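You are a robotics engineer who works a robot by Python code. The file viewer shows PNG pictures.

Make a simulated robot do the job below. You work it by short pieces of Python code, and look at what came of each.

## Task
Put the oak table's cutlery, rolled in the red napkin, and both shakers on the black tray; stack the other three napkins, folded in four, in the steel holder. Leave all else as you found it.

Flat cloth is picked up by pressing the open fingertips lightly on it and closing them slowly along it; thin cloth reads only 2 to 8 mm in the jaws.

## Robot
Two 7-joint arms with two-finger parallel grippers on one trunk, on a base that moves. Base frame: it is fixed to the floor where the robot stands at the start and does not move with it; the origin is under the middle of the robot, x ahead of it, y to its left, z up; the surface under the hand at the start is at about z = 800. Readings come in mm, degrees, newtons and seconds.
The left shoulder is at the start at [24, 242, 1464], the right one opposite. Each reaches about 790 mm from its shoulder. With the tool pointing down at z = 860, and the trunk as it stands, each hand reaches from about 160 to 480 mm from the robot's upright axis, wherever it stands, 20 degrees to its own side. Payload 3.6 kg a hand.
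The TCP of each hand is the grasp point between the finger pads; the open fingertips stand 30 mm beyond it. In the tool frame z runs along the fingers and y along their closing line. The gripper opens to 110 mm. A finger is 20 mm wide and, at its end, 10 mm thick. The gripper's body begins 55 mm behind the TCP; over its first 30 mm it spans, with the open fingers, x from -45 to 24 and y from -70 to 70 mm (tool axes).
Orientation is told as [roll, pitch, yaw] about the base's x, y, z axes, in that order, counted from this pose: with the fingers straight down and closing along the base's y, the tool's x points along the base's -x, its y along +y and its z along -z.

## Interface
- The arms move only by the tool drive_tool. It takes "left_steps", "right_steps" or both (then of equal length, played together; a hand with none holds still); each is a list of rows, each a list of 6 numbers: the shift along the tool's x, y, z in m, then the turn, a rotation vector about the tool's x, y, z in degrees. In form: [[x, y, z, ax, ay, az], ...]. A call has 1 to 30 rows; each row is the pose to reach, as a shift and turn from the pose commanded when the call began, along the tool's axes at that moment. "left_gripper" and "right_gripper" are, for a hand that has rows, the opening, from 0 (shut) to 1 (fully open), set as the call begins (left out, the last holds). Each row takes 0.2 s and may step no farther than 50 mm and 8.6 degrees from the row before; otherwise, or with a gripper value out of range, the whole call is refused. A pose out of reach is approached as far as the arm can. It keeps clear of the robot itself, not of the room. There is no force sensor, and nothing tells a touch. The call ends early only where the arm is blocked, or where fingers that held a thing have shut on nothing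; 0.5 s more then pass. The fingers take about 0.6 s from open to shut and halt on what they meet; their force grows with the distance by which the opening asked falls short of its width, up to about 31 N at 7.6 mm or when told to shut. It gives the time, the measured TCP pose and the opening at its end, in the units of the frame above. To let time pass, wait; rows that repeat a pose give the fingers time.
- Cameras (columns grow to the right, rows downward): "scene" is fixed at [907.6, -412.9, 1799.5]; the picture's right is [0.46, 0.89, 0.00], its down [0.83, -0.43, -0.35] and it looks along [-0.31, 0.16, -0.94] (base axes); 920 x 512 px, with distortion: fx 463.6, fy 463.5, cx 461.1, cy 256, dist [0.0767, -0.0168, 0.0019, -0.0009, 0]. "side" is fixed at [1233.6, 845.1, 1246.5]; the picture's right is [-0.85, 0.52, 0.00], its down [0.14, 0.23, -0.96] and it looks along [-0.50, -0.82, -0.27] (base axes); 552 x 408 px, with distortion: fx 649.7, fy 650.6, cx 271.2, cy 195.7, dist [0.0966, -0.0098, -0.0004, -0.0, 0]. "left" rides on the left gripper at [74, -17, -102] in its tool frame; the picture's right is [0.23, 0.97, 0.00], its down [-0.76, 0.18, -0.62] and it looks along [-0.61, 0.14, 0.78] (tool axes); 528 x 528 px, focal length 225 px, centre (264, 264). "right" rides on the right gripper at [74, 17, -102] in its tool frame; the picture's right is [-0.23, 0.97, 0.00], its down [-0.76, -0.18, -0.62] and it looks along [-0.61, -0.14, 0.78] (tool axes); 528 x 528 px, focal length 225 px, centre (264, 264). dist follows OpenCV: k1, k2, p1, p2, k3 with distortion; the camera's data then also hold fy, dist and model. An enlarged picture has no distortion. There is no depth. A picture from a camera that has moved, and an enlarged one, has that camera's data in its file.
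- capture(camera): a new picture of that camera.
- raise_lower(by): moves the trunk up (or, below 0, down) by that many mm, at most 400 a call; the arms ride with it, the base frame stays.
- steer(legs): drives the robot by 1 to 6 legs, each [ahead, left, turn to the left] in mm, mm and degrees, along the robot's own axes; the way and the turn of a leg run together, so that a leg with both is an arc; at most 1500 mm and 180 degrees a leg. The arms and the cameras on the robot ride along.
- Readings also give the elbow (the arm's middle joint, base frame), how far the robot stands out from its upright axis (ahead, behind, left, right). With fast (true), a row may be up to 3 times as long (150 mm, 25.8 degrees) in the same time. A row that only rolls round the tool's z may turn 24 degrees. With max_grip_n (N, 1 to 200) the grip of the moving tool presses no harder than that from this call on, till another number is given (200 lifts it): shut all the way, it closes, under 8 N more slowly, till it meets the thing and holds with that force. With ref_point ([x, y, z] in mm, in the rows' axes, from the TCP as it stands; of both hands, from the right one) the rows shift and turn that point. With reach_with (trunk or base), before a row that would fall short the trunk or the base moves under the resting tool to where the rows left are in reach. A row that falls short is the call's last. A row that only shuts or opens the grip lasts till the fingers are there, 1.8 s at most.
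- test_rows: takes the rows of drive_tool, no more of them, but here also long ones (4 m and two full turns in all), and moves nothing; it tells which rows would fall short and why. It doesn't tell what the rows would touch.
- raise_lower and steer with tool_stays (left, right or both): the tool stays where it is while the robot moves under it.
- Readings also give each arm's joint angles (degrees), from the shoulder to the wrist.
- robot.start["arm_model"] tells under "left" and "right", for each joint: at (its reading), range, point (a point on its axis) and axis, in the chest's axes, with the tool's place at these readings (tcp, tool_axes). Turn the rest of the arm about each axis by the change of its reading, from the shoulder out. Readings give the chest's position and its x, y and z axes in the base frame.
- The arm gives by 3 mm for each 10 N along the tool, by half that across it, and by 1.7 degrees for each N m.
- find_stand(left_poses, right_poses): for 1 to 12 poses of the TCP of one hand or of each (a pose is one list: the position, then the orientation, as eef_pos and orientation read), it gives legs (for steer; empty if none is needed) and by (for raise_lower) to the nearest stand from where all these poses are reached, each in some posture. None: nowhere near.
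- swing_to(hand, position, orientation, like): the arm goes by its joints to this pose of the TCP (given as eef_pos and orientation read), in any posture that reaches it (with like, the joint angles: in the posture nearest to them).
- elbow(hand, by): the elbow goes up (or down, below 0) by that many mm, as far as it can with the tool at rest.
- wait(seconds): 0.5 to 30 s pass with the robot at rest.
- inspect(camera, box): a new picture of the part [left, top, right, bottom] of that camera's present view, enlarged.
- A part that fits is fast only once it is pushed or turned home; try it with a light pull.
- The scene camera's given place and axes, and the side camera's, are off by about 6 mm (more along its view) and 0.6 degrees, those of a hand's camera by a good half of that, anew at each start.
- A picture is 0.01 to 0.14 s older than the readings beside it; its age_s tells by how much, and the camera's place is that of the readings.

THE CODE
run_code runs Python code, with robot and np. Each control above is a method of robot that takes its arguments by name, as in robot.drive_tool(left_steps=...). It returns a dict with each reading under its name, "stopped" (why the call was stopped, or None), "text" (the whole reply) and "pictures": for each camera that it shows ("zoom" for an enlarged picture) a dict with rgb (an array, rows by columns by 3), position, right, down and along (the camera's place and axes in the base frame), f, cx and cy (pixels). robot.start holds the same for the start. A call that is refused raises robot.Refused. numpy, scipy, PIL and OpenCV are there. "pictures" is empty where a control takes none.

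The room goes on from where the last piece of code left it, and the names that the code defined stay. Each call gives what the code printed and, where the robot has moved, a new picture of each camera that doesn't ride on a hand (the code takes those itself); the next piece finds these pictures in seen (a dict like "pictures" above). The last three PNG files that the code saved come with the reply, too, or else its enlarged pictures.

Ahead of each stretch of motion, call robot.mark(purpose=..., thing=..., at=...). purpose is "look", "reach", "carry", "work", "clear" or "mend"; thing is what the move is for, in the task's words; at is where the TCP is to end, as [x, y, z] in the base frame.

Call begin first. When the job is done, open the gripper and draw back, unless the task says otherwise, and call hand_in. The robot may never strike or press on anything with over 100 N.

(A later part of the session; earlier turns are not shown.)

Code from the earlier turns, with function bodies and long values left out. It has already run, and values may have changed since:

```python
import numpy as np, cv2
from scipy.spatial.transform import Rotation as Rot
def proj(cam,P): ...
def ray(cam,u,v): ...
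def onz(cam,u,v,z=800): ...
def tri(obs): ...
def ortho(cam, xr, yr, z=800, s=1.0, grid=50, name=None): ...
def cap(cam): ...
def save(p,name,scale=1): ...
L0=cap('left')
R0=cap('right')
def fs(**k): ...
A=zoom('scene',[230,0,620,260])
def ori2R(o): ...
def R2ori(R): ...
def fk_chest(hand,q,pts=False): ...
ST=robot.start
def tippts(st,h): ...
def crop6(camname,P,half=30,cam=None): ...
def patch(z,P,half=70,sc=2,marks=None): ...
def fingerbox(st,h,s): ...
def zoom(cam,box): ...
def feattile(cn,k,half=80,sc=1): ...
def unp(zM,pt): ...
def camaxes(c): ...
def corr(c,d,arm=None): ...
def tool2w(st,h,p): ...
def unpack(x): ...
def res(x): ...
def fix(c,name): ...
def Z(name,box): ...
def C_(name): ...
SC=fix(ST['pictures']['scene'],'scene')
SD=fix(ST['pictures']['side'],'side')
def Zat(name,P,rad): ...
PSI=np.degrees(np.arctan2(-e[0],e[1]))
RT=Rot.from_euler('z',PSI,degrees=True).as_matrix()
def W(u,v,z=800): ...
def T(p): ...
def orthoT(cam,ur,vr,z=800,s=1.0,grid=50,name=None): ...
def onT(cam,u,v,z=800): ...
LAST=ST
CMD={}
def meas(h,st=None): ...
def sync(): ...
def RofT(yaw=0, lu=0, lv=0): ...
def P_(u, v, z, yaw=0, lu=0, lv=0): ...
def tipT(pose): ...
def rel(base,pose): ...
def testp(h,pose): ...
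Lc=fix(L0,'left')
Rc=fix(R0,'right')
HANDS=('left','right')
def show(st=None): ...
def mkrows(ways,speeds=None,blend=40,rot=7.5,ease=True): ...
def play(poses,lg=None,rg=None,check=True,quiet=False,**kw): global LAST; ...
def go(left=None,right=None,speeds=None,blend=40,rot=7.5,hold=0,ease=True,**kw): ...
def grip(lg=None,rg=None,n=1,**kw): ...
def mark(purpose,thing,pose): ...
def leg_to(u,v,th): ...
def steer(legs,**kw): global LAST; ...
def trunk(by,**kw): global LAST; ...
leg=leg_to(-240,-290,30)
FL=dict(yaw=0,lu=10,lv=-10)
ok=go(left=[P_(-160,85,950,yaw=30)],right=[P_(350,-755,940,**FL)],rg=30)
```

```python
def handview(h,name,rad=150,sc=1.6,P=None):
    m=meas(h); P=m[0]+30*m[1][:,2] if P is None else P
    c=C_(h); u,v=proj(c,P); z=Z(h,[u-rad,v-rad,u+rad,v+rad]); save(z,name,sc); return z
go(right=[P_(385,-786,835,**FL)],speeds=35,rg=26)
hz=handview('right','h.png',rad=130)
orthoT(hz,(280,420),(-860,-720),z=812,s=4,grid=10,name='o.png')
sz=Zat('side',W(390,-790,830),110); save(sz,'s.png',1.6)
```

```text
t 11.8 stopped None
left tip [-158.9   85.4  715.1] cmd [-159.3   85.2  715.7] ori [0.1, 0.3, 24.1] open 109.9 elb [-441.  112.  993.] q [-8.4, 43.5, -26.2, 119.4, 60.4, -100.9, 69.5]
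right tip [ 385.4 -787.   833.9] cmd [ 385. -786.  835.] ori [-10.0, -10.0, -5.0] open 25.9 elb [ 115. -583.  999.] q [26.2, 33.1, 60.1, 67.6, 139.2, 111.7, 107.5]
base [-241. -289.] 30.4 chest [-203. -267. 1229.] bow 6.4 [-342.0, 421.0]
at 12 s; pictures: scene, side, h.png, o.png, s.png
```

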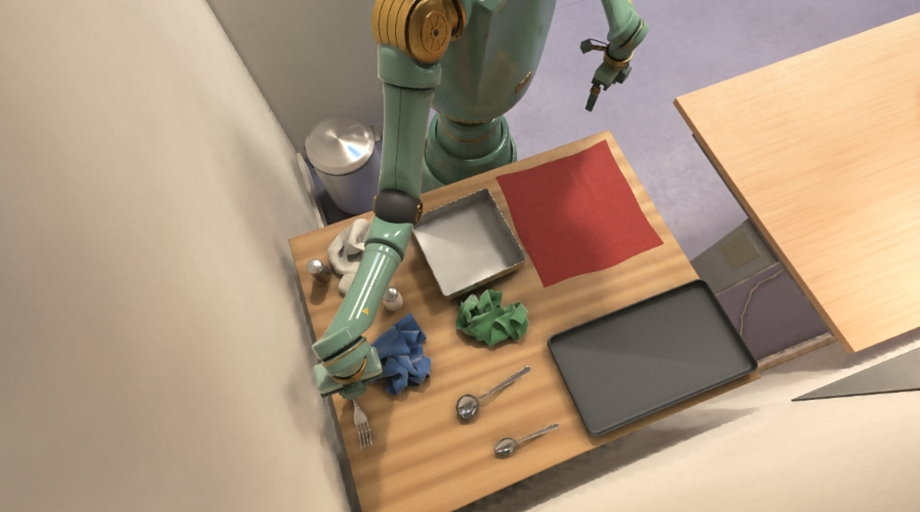

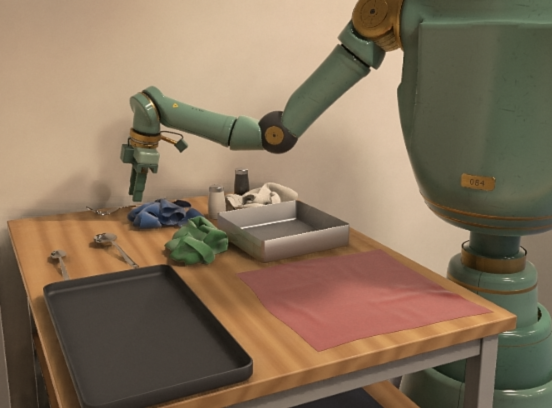

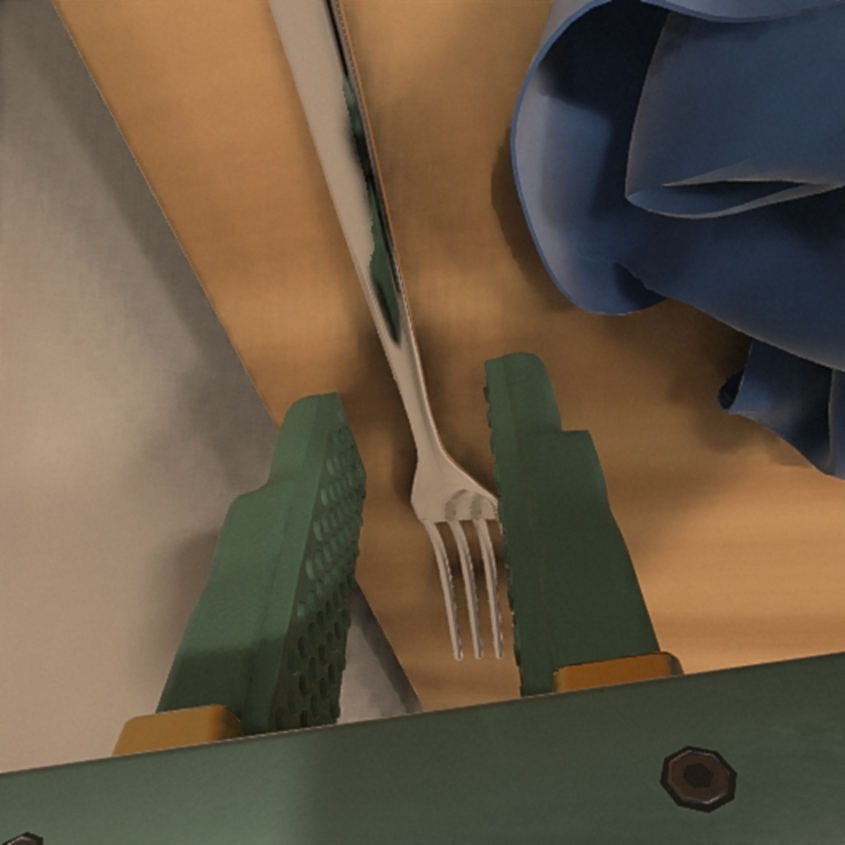

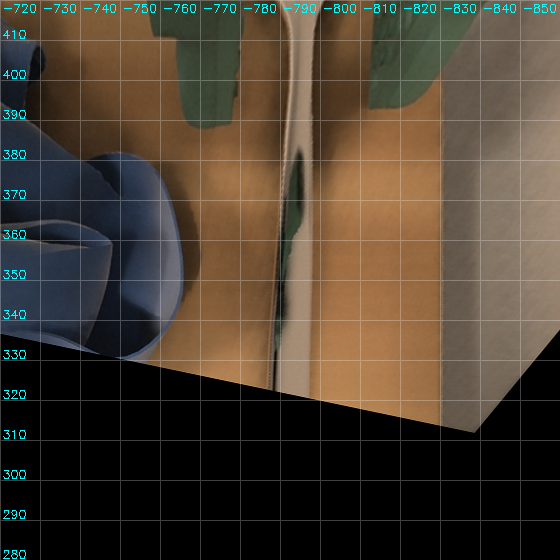

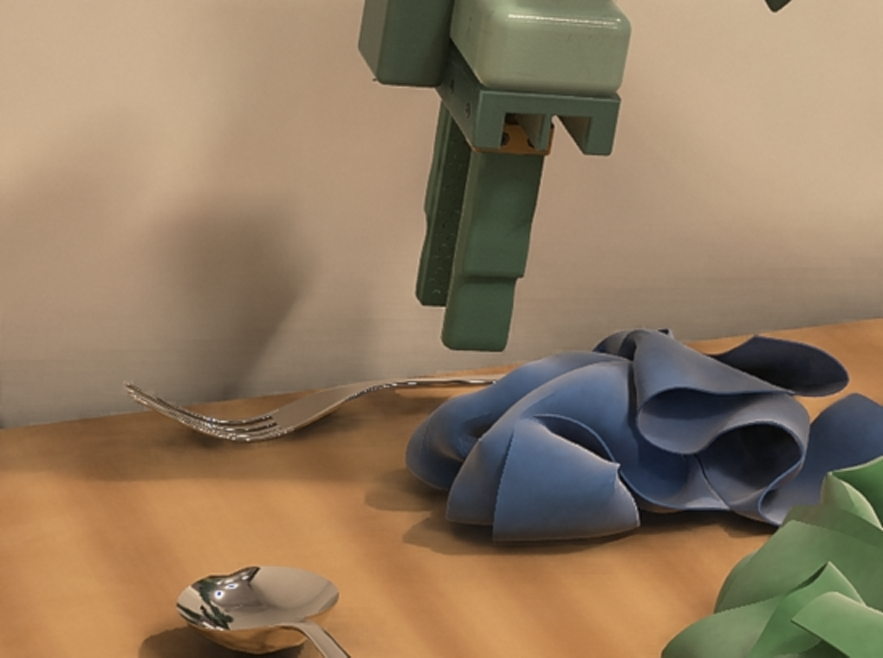

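```python
go(right=[P_(388,-795,807.5,**FL)],speeds=18)
grip(rg=0)
if 2<LAST['right_opening']<12:
    mark('carry','fork',P_(127,-173,808,yaw=90,lu=10,lv=10))
    go(right=[P_(380,-785,850,**FL),P_(330,-690,910,yaw=12,lu=10,lv=-6),P_(160,-300,900,yaw=80,lu=10,lv=8),P_(127,-173,860,yaw=90,lu=10,lv=10),P_(127,-173,822,yaw=90,lu=10,lv=10)],speeds=[25,42,45,40,22],blend=60)
    hz=handview('right','h.png',rad=200)
    sz=Zat('side',W(130,-175,820),150); save(sz,'s.png',1.6)
```

```text
t 12.9 stopped None
left tip [-159.    85.5  715. ] cmd [-159.3   85.2  715.7] ori [0.0, 0.2, 24.1] open 109.9 elb [-441.  112.  993.] q [-8.4, 43.5, -26.2, 119.4, 60.4, -100.9, 69.5]
right tip [ 387.8 -795.   808.4] cmd [ 388.  -795.   807.5] ori [-10.0, -10.0, -5.1] open 25.9 elb [ 119. -584. 1003.] q [27.4, 33.7, 61.7, 60.9, 141.8, 103.5, 110.3]
base [-241. -289.] 30.4 chest [-203. -267. 1229.] bow 6.4 [-342.0, 421.0]
t 13.4 stopped None
left tip [-159.    85.5  714.9] cmd [-159.3   85.2  715.7] ori [0.1, 0.3, 24.1] open 109.9 elb [-441.  112.  993.] q [-8.4, 43.5, -26.2, 119.4, 60.4, -100.9, 69.5]
right tip [ 387.8 -795.4  807.4] cmd [ 388.  -795.   807.5] ori [-9.9, -10.0, -5.1] open 6.8 elb [ 119. -584. 1003.] q [27.4, 33.7, 61.9, 60.6, 141.9, 103.2, 110.3]
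base [-241. -289.] 30.4 chest [-203. -267. 1229.] bow 6.5 [-342.0, 421.0]
t 17.9 stopped None
left tip [-158.9   85.5  714.9] cmd [-159.3   85.2  715.7] ori [0.1, 0.3, 24.1] open 109.9 elb [-441.  112.  993.] q [-8.4, 43.5, -26.3, 119.3, 60.4, -100.8, 69.4]
right tip [ 126.7 -173.6  821.2] cmd [ 127. -173.  822.] ori [-9.8, -10.0, 84.8] open 6.8 elb [ -22. -451.  917.] q [10.1, 4.5, -32.5, 119.2, 130.9, 135.5, 103.2]
base [-241. -289.] 30.4 chest [-203. -267. 1229.] bow 6.4 [-342.0, 421.0]
at 18 s; pictures: scene, side, h.png, s.png
```

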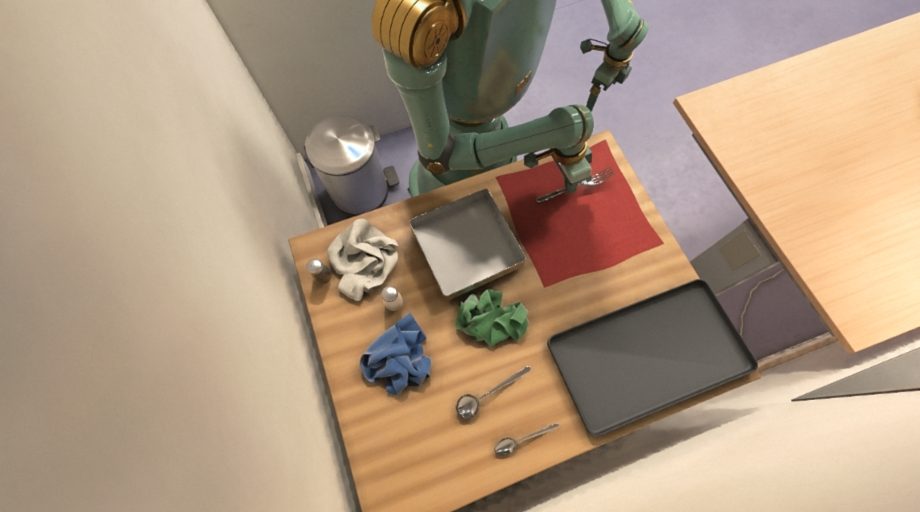

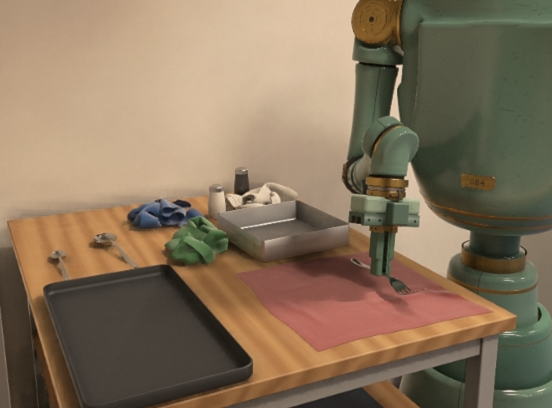

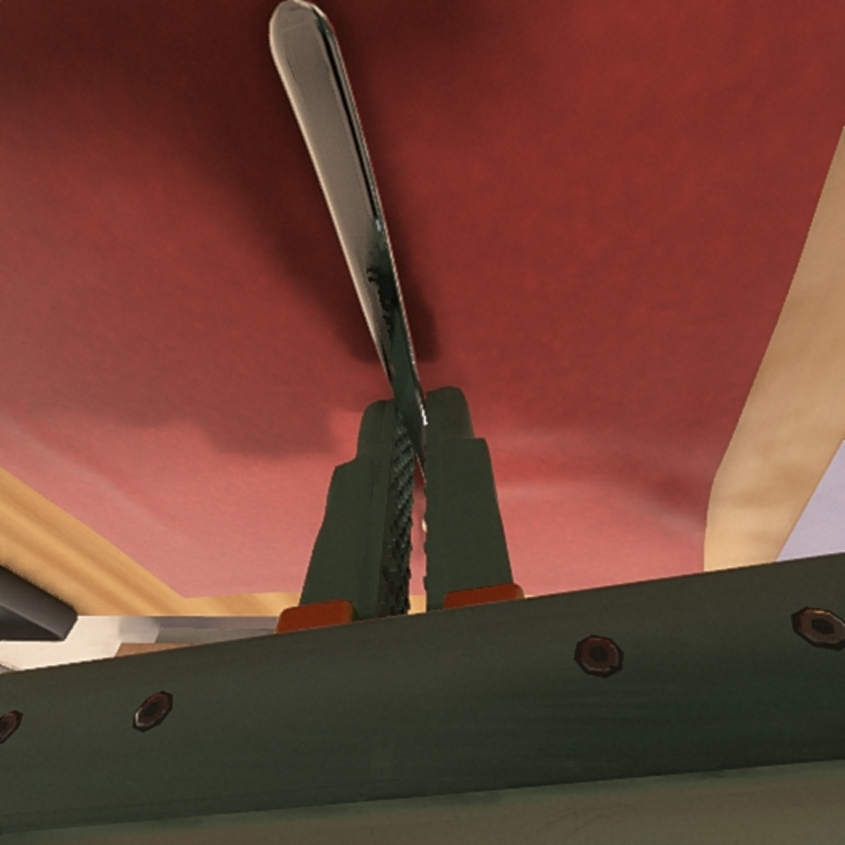

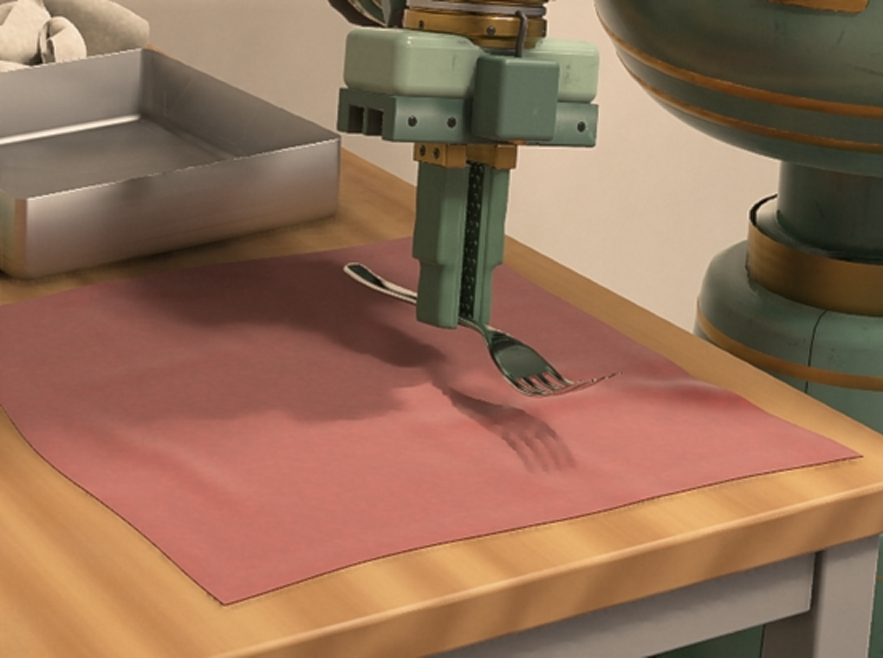

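```python
FP=dict(yaw=90,lu=10,lv=10)
go(right=[P_(127,-173,809.5,**FP)],speeds=10,quiet=True)
grip(rg=18,quiet=True)
SL=dict(yaw=99,lu=8,lv=0)
mark('reach','soup spoon',P_(485,-525,806,**SL))
go(right=[P_(124,-177,850,**FP),P_(220,-270,900,yaw=92,lu=10,lv=7),P_(460,-505,895,**SL),P_(481,-525,835,**SL)],speeds=[25,42,45,30],blend=60,rg=28)
hz=handview('right','h.png',rad=150)
orthoT(hz,(420,560),(-630,-470),z=812,s=4,grid=10,name='o.png')
```

```text
t 23.1 stopped None
left tip [-158.9   85.5  714.9] cmd [-159.3   85.2  715.7] ori [0.1, 0.3, 24.1] open 109.9 elb [-441.  112.  993.] q [-8.4, 43.5, -26.3, 119.3, 60.3, -100.8, 69.4]
right tip [ 480.9 -525.4  834.3] cmd [ 481. -525.  835.] ori [-8.0, 1.2, 92.9] open 27.8 elb [ 165. -491. 1016.] q [42.7, 23.4, 29.4, 60.8, 141.4, 116.7, 35.3]
base [-241. -289.] 30.4 chest [-203. -267. 1230.] bow 6.4 [-342.0, 421.0]
at 23 s; pictures: scene, side, h.png, o.png
```

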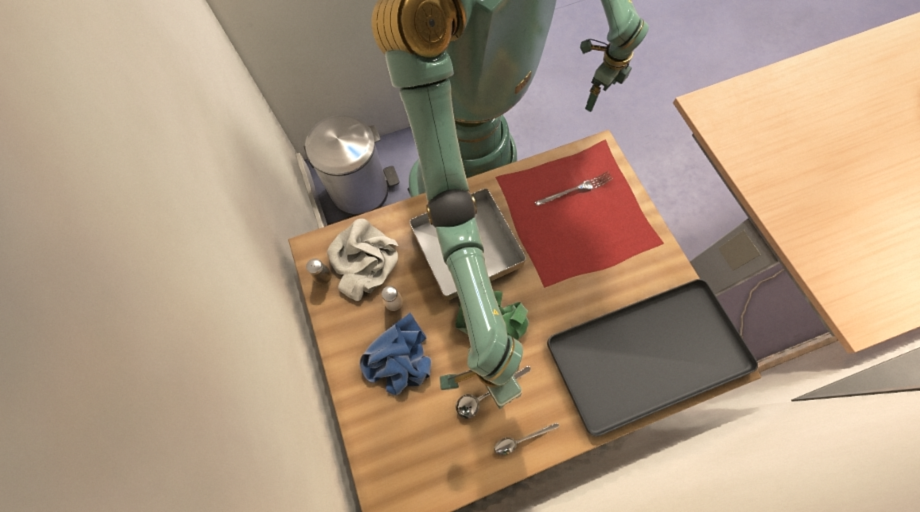

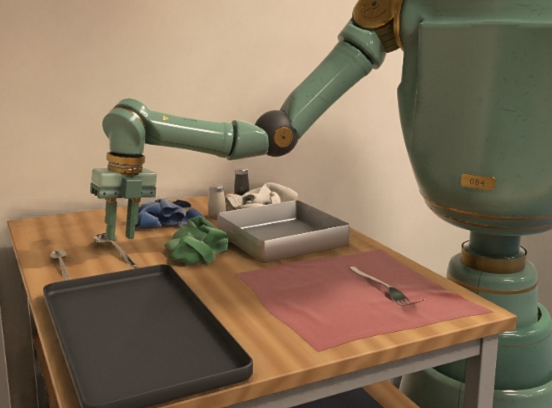

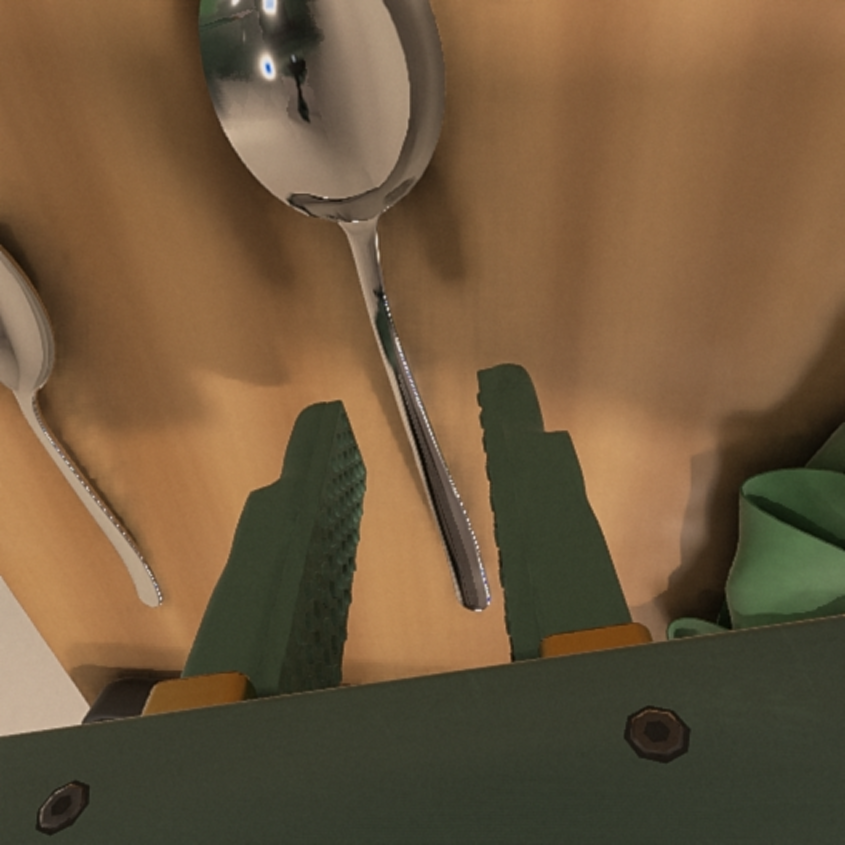

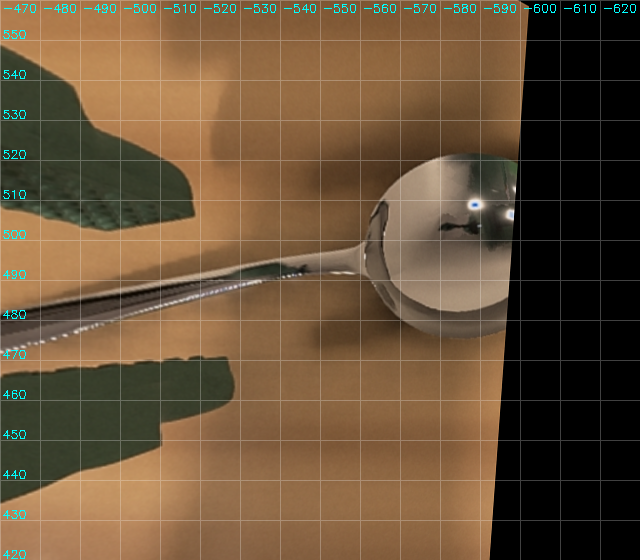

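```python
def top(ur,vr,z=802,s=2.5,grid=20,name='o.png'):
    cs=np.array([W(a,b,z) for a in ur for b in vr]); uv=proj(SC,cs)
    zz=Z('scene',[uv[:,0].min(),uv[:,1].min(),uv[:,0].max(),uv[:,1].max()])
    orthoT(zz,ur,vr,z=z,s=s,grid=grid,name=name); return zz
go(right=[P_(490,-529,807,**SL)],speeds=18,quiet=True)
grip(rg=0)
zz=top((0,340),(-350,0),z=806)
```

```text
t 24.8 stopped None
left tip [-159.    85.5  714.9] cmd [-159.3   85.2  715.7] ori [0.1, 0.2, 24.1] open 109.9 elb [-441.  112.  993.] q [-8.4, 43.5, -26.3, 119.3, 60.3, -100.8, 69.4]
right tip [ 490.1 -529.   806.7] cmd [ 490. -529.  807.] ori [-8.1, 1.2, 92.9] open 5.7 elb [ 172. -485. 1025.] q [45.5, 22.9, 32.5, 51.7, 142.7, 106.3, 38.2]
base [-241. -289.] 30.4 chest [-203. -267. 1229.] bow 6.4 [-342.0, 421.0]
at 25 s; pictures: scene, side, o.png
```

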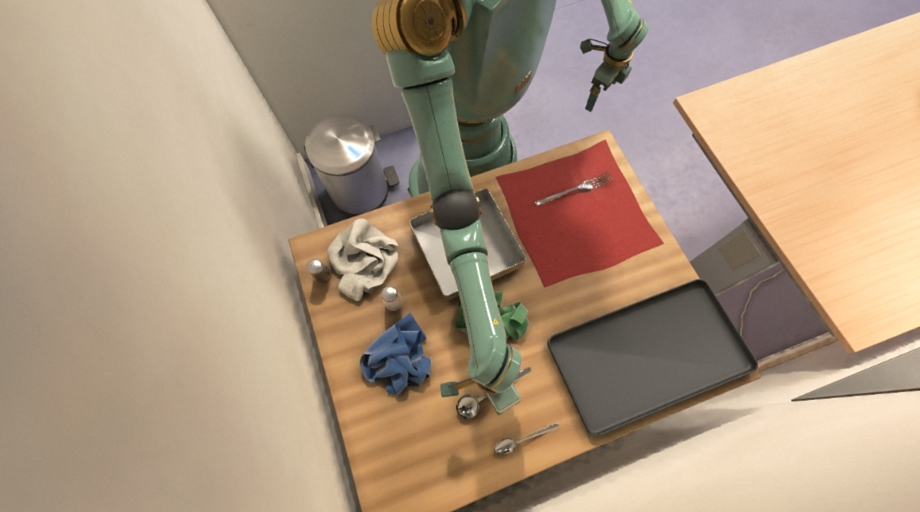

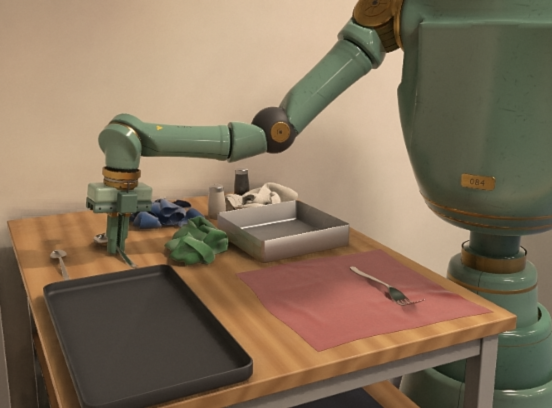

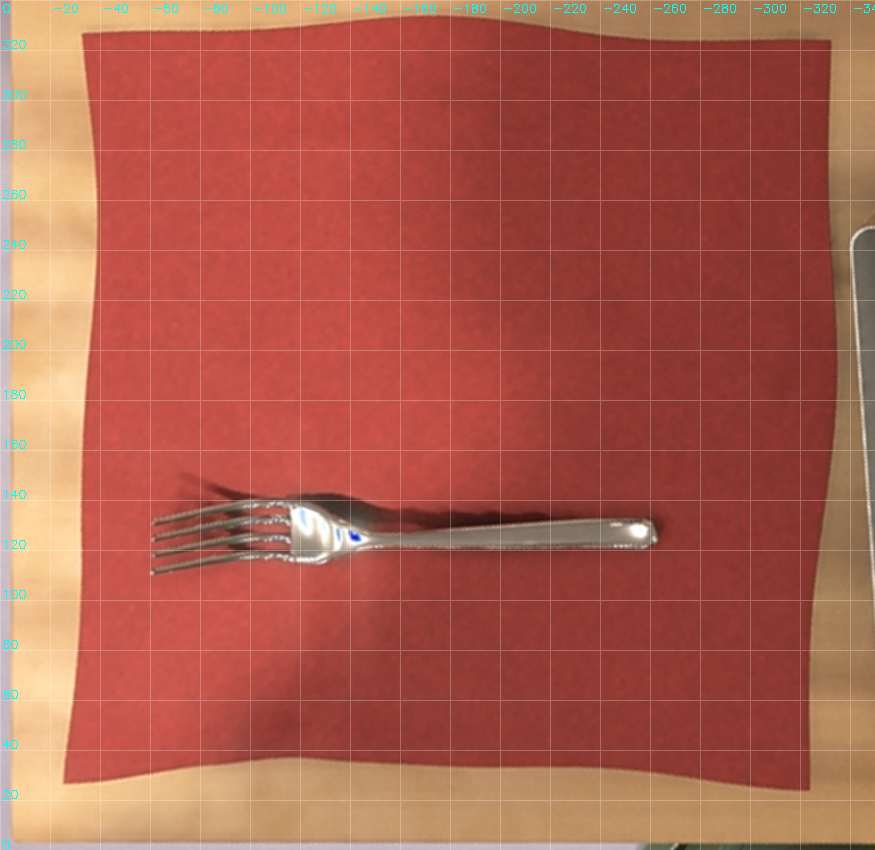

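```python
SP=dict(yaw=90,lu=8,lv=0)
mark('carry','soup spoon',P_(147,-206,810,**SP))
go(right=[P_(482,-522,850,**SL),P_(420,-460,900,**SL),P_(175,-230,890,**SP),P_(147,-206,850,**SP),P_(147,-206,810,**SP)],speeds=[25,42,45,35,14],blend=60,quiet=True)
grip(rg=14,quiet=True)
hz=handview('right','h.png',rad=200)
TL=dict(yaw=89.5,lu=10,lv=0)
mark('reach','teaspoon',P_(592,-499,804,**TL))
go(right=[P_(142,-206,850,**SP),P_(240,-280,905,**SP),P_(500,-470,915,yaw=89.5,lu=14)],speeds=[25,42,45],blend=60)
print(testp('right',P_(592,-499,804,**TL)))
print(testp('right',P_(592,-499,804,yaw=89.5,lu=15)))
zz=top((0,340),(-350,0),z=806)
```

```text
t 32.6 stopped None
left tip [-158.9   85.5  714.9] cmd [-159.3   85.2  715.7] ori [0.1, 0.3, 24.1] open 109.9 elb [-441.  112.  993.] q [-8.4, 43.5, -26.2, 119.4, 60.4, -100.9, 69.5]
right tip [ 499.5 -471.2  914.3] cmd [ 500. -470.  915.] ori [-14.0, -0.1, 83.8] open 13.5 elb [ 175. -492. 1028.] q [45.1, 25.8, 16.2, 71.7, 142.8, 127.7, 49.8]
base [-241. -289.] 30.4 chest [-203. -267. 1229.] bow 6.5 [-342.0, 421.0]
right hand would fall short: row 1 (row 1: the arm is stretched; short by 55.0 mm and 1.0 degrees; the last pose is in reach with the trunk moved by -200.0 mm; with reach_with the robot looks for a place from which the rows are in reach)
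right hand would fall short: row 1 (row 1: the arm is stretched; short by 42.0 mm and 0.0 degrees; the last pose is in reach with the trunk moved by -150.0 mm; with reach_with the robot looks for a place from which the rows are in reach)
at 33 s; pictures: scene, side, h.png, o.png
```

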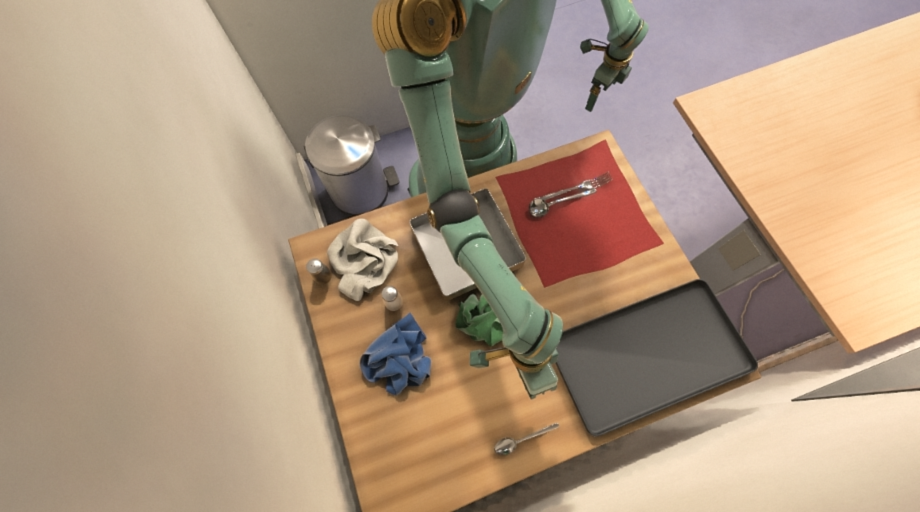

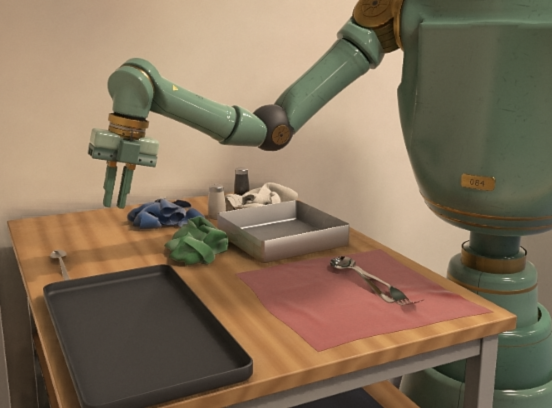

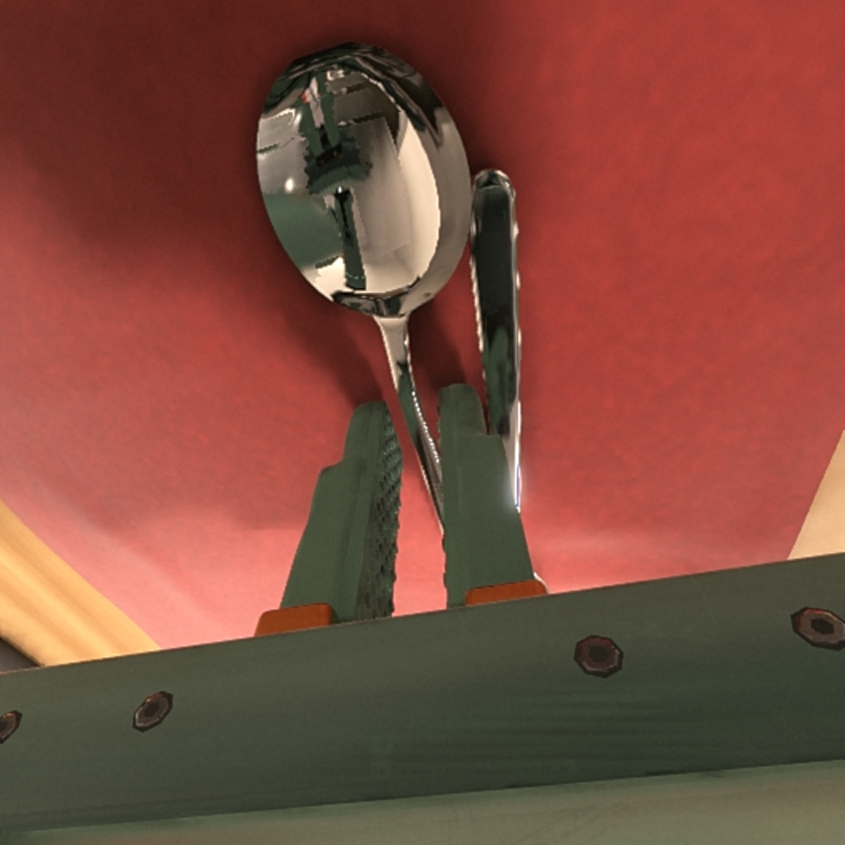

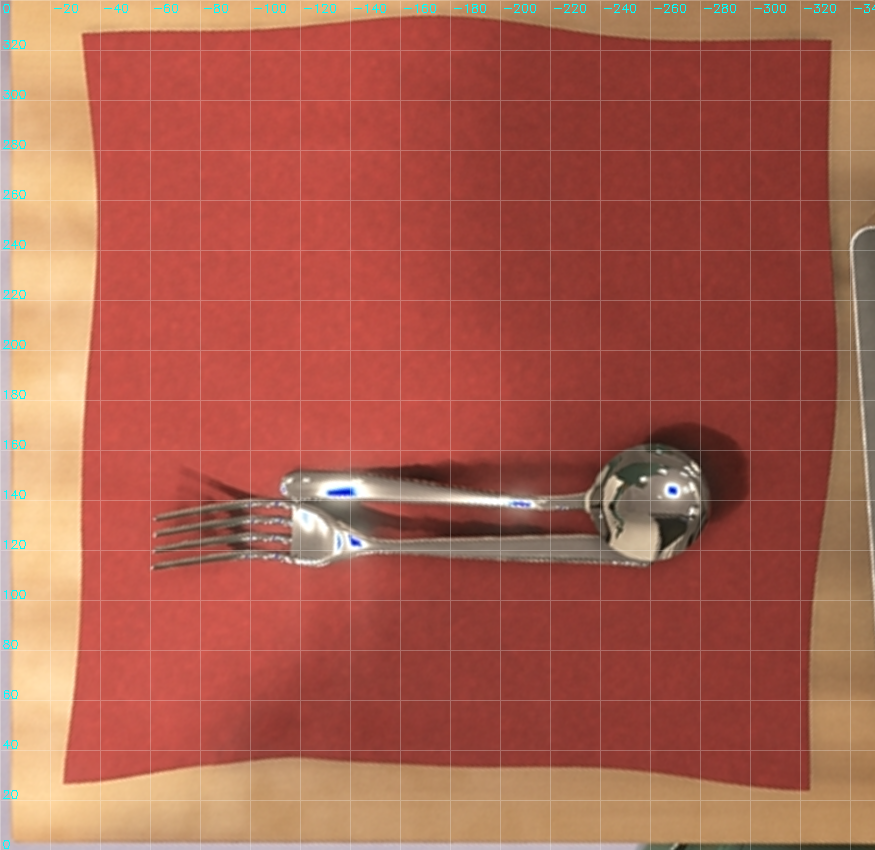

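```python
ax=W(-241,-289,0)
for px in [(403,30),(398,100),(405,150),(417,190),(430,210),(460,228)]:
    d=ray(SD,*px); dh=d[:2]/np.linalg.norm(d[:2]); rr=ax[:2]-SD['position'][:2]; t=(rr@dh)/np.linalg.norm(d[:2]); p=SD['position']+t*d
    print(px,T(p).round(),np.linalg.norm(p[:2]-ax[:2]).round())
print(tri([(SC,523,82),(SD,476,183)]),T(tri([(SC,523,82),(SD,476,183)])[0]))
print(LAST['stands out'])
z=Z('scene',[380,0,640,200]); save(z,'a.png')
```

```text
(403, 30) [ -73. -414. 1208.] 209.0
(398, 100) [ -71. -415. 1073.] 211.0
(405, 150) [ -88. -406.  971.] 192.0
(417, 190) [-113. -391.  887.] 163.0
(430, 210) [-138. -375.  844.] 135.0
(460, 228) [-188. -338.  809.] 73.0
(array([310.17,  56.25, 946.06]), [2.2384619436469957, 2.2384619436468207]) [-103.68 -212.83  946.06]
[590.0, 300.0, 520.0, 590.0]
at 33 s; pictures: a.png
```

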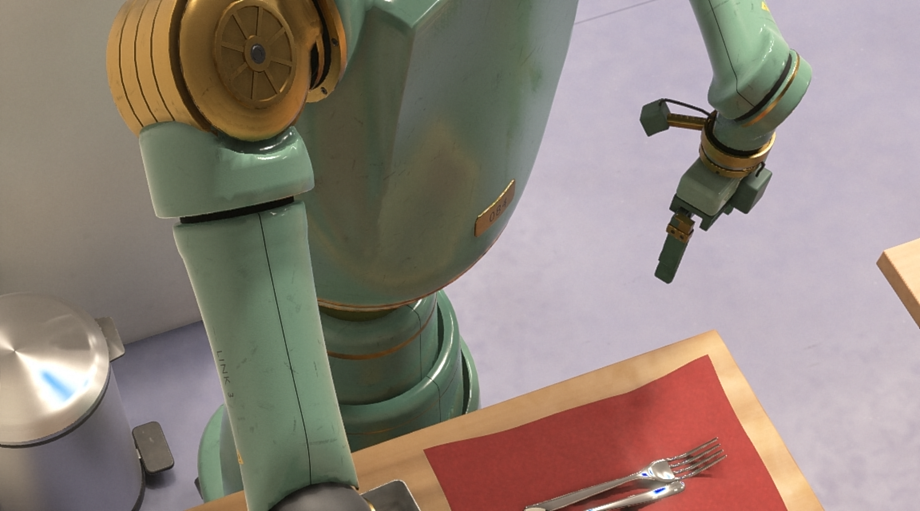

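```python
TL=dict(yaw=89.5,lu=14,lv=0)
ok=go(right=[P_(572,-497,940,**TL)],rg=26,quiet=True)
if ok:
    trunk(-105)
    trunk(-45,tool_stays='right')
    print(testp('right',P_(592,-499,804,**TL)))
    hz=handview('right','h.png',rad=150)
    orthoT(hz,(530,650),(-600,-440),z=809,s=4,grid=10,name='o.png')
    sz=Zat('side',W(590,-500,820),90); save(sz,'s.png',1.6)
```

```text
t 35.6 stopped None
left tip [-159.6   85.5  610.5] cmd [-159.6   85.5  610.5] ori [0.1, 0.3, 24.2] open 109.9 elb [-427.  153.  915.] q [-5.0, 51.4, -32.7, 124.0, 56.9, -93.8, 75.2]
right tip [ 571.6 -498.4  835.4] cmd [ 571.6 -498.4  835.4] ori [-14.1, 0.1, 83.9] open 25.7 elb [ 249. -402.  999.] q [74.5, 14.8, 53.1, 54.5, 107.9, 111.5, 31.3]
base [-241. -289.] 30.4 chest [-174. -249. 1124.] bow 12.1 [-237.0, 526.0]
t 37.0 stopped None
left tip [-159.    85.2  565.9] cmd [-159.    85.2  565.9] ori [0.1, 0.3, 24.1] open 109.9 elb [-418.  168.  881.] q [-3.7, 54.0, -35.0, 126.0, 54.4, -91.1, 77.4]
right tip [ 572.3 -497.5  835.6] cmd [ 572.3 -497.5  835.6] ori [-14.1, -0.1, 83.6] open 25.7 elb [ 266. -388.  958.] q [78.3, 14.3, 50.5, 63.2, 100.9, 124.6, 21.3]
base [-241. -289.] 30.4 chest [-157. -240. 1080.] bow 15.1 [-192.0, 571.0]
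every row is in reach
at 37 s; pictures: scene, side, h.png, o.png, s.png
```

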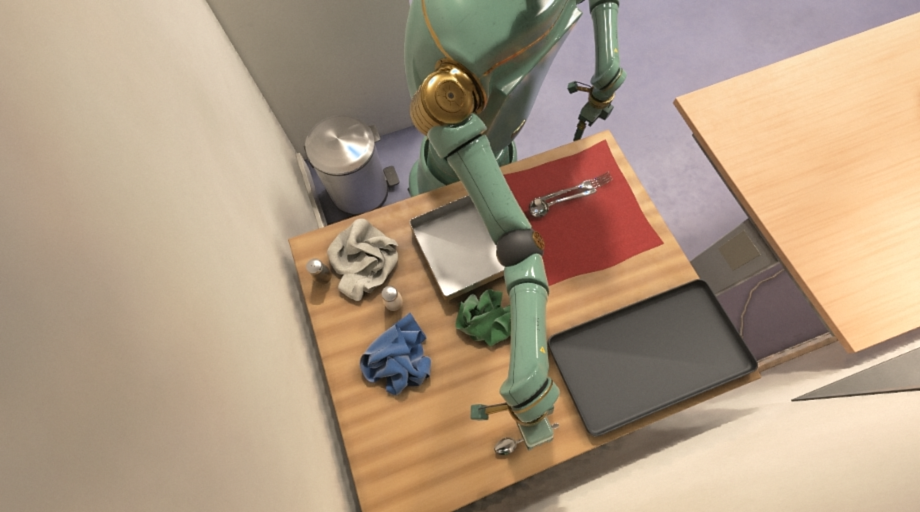

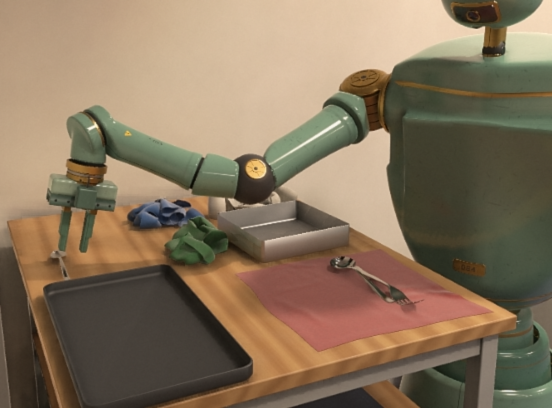

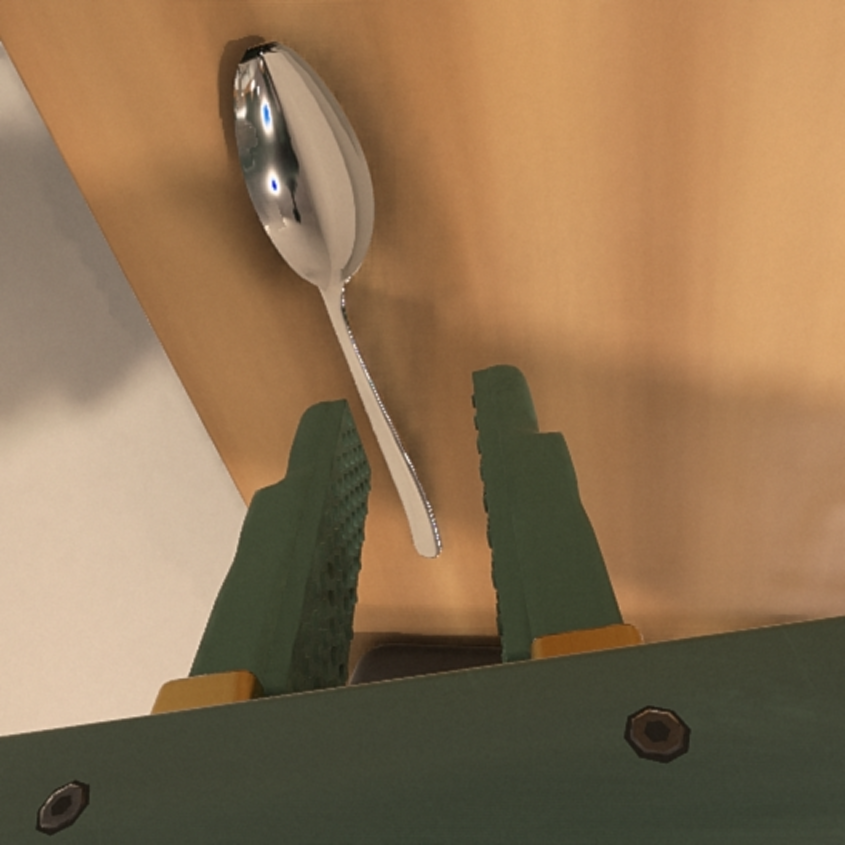

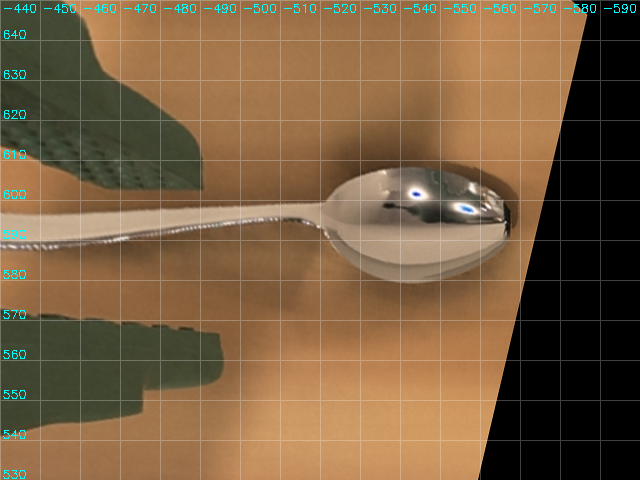

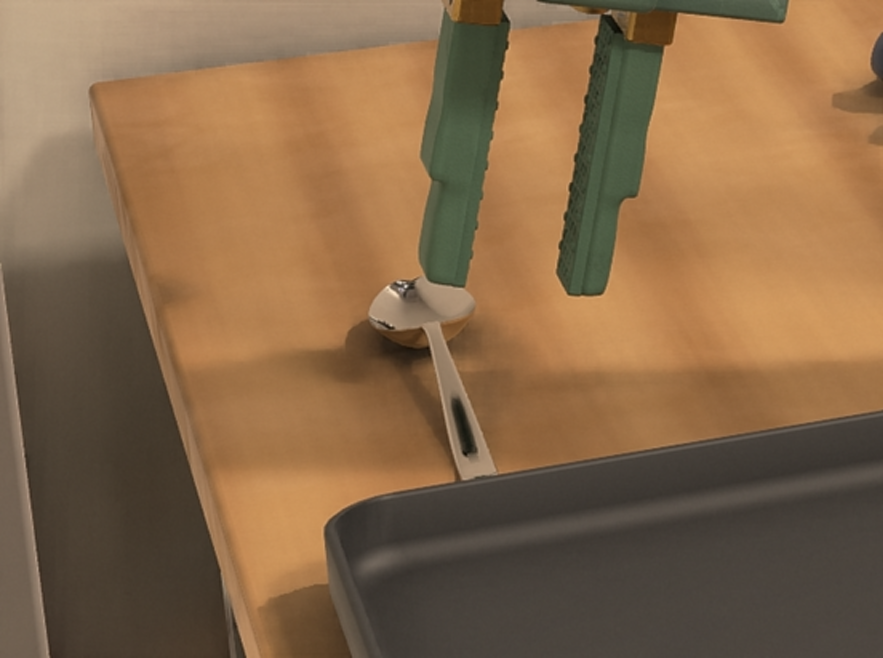

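```python
TL=dict(yaw=90,lu=10,lv=0)
go(right=[P_(592,-499,820,**TL),P_(595.5,-499,805,**TL)],speeds=[20,14],blend=15,quiet=True)
grip(rg=0)
if 2<LAST['right_opening']<10:
    mark('carry','teaspoon',P_(163,-180,808,**TL))
    go(right=[P_(590,-498,840,**TL),P_(510,-465,915,**TL)],speeds=[22,40],blend=30)
    trunk(190,tool_stays='right')
    hz=handview('right','h.png',rad=150)
```

```text
t 38.8 stopped None
left tip [-159.4   85.5  564.8] cmd [-159.    85.2  565.9] ori [0.1, 0.4, 24.2] open 109.9 elb [-418.  168.  880.] q [-3.6, 53.9, -35.0, 125.8, 54.3, -91.0, 77.3]
right tip [ 595.5 -499.   806.8] cmd [ 595.5 -499.   805. ] ori [-9.8, -0.2, 84.1] open 4.9 elb [ 282. -422.  990.] q [84.0, 21.5, 51.1, 40.3, 106.0, 112.0, 34.3]
base [-241. -289.] 30.4 chest [-158. -240. 1080.] bow 15.0 [-192.0, 571.0]
t 40.5 stopped None
left tip [-158.7   85.7  564.6] cmd [-159.    85.2  565.9] ori [-0.2, 0.1, 24.2] open 109.9 elb [-419.  169.  881.] q [-4.0, 54.3, -34.8, 126.2, 54.1, -90.3, 77.1]
right tip [ 509.7 -465.3  913.7] cmd [ 510. -465.  915.] ori [-9.9, 0.0, 84.1] open 1.9 elb [ 259. -309. 1013.] q [91.4, 0.1, 60.1, 80.9, 63.7, 139.6, -3.3]
base [-241. -289.] 30.4 chest [-157. -240. 1078.] bow 15.2 [-192.0, 571.0]
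t 43.9 stopped None
left tip [-159.2   85.4  754. ] cmd [-159.2   85.4  754. ] ori [-0.1, 0.1, 24.4] open 109.9 elb [-425.  158. 1062.] q [1.8, 52.9, -42.2, 118.0, 62.2, -91.9, 76.1]
right tip [ 509.8 -465.2  912.4] cmd [ 509.8 -465.2  912.4] ori [-9.8, 0.0, 84.1] open 1.9 elb [ 193. -389. 1125.] q [64.5, 6.9, 59.8, 53.0, 104.9, 103.7, 38.1]
base [-241. -289.] 30.4 chest [-212. -272. 1268.] bow 4.9 [-382.0, 381.0]
at 44 s; pictures: scene, side, h.png
```

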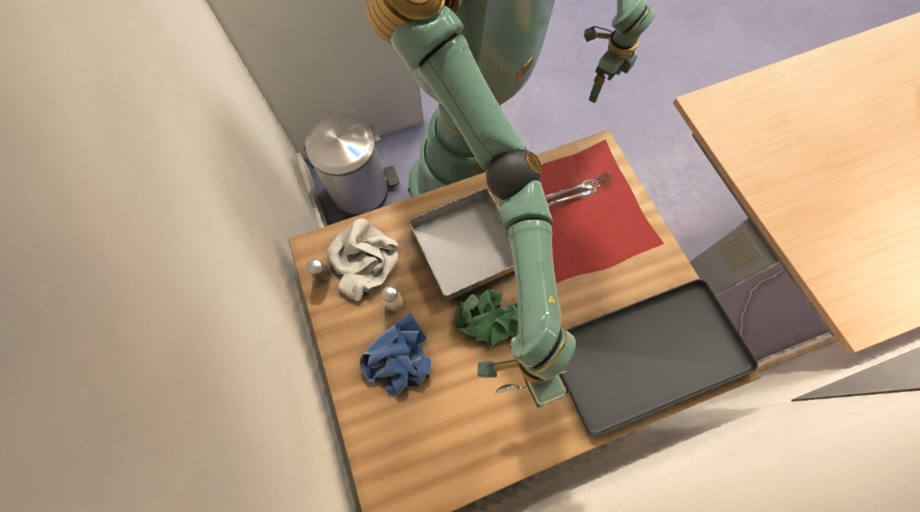

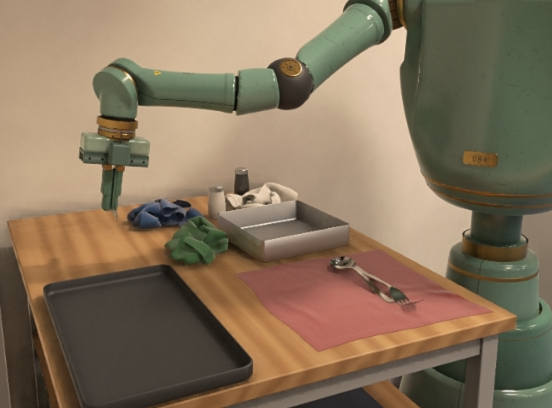

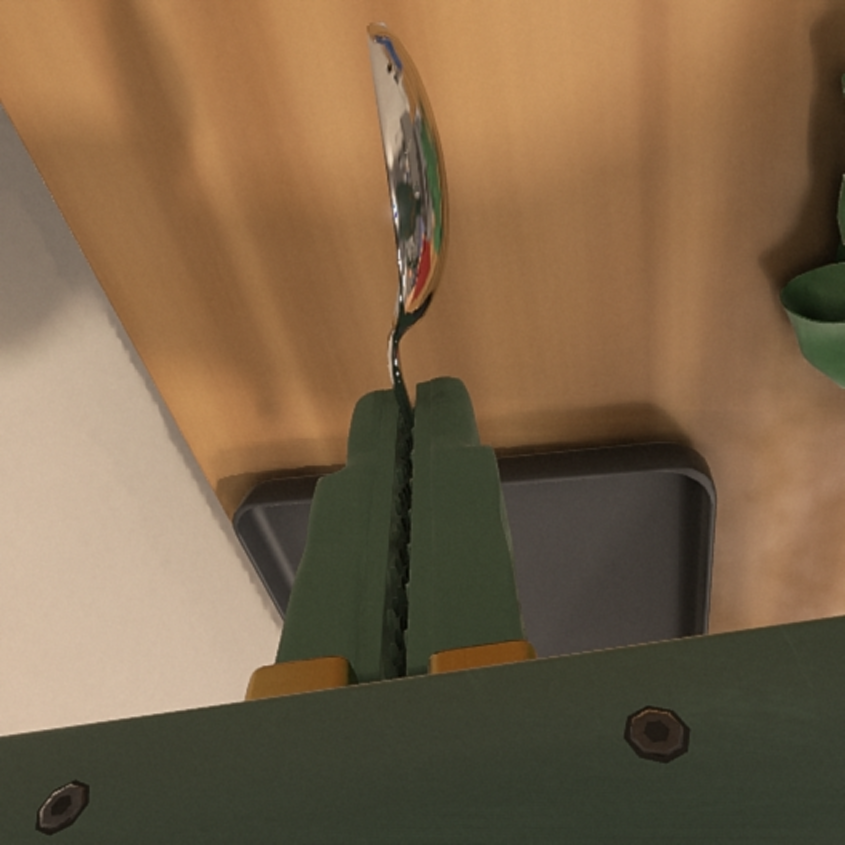

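```python
TP=dict(yaw=90,lu=14,lv=0)
go(right=[P_(190,-200,895,**TP),P_(165,-168,850,**TP),P_(165,-168,813,**TP)],speeds=[45,35,14],blend=50)
hz=handview('right','h.png',rad=150)
sz=Zat('side',W(150,-180,820),120); save(sz,'s.png',1.6)
```

```text
t 47.9 stopped None
left tip [-159.    85.1  754.7] cmd [-159.2   85.4  754. ] ori [-0.2, 0.1, 24.4] open 109.9 elb [-425.  158. 1063.] q [1.8, 53.0, -42.1, 118.1, 62.2, -92.0, 76.2]
right tip [ 163.9 -167.8  814. ] cmd [ 165. -168.  813.] ori [-14.0, -0.1, 84.2] open 1.9 elb [ -36. -409.  962.] q [11.9, -3.9, -28.2, 100.9, 123.3, 126.2, 100.7]
base [-241. -289.] 30.4 chest [-212. -272. 1268.] bow 4.9 [-382.0, 381.0]
at 48 s; pictures: scene, side, h.png, s.png
```

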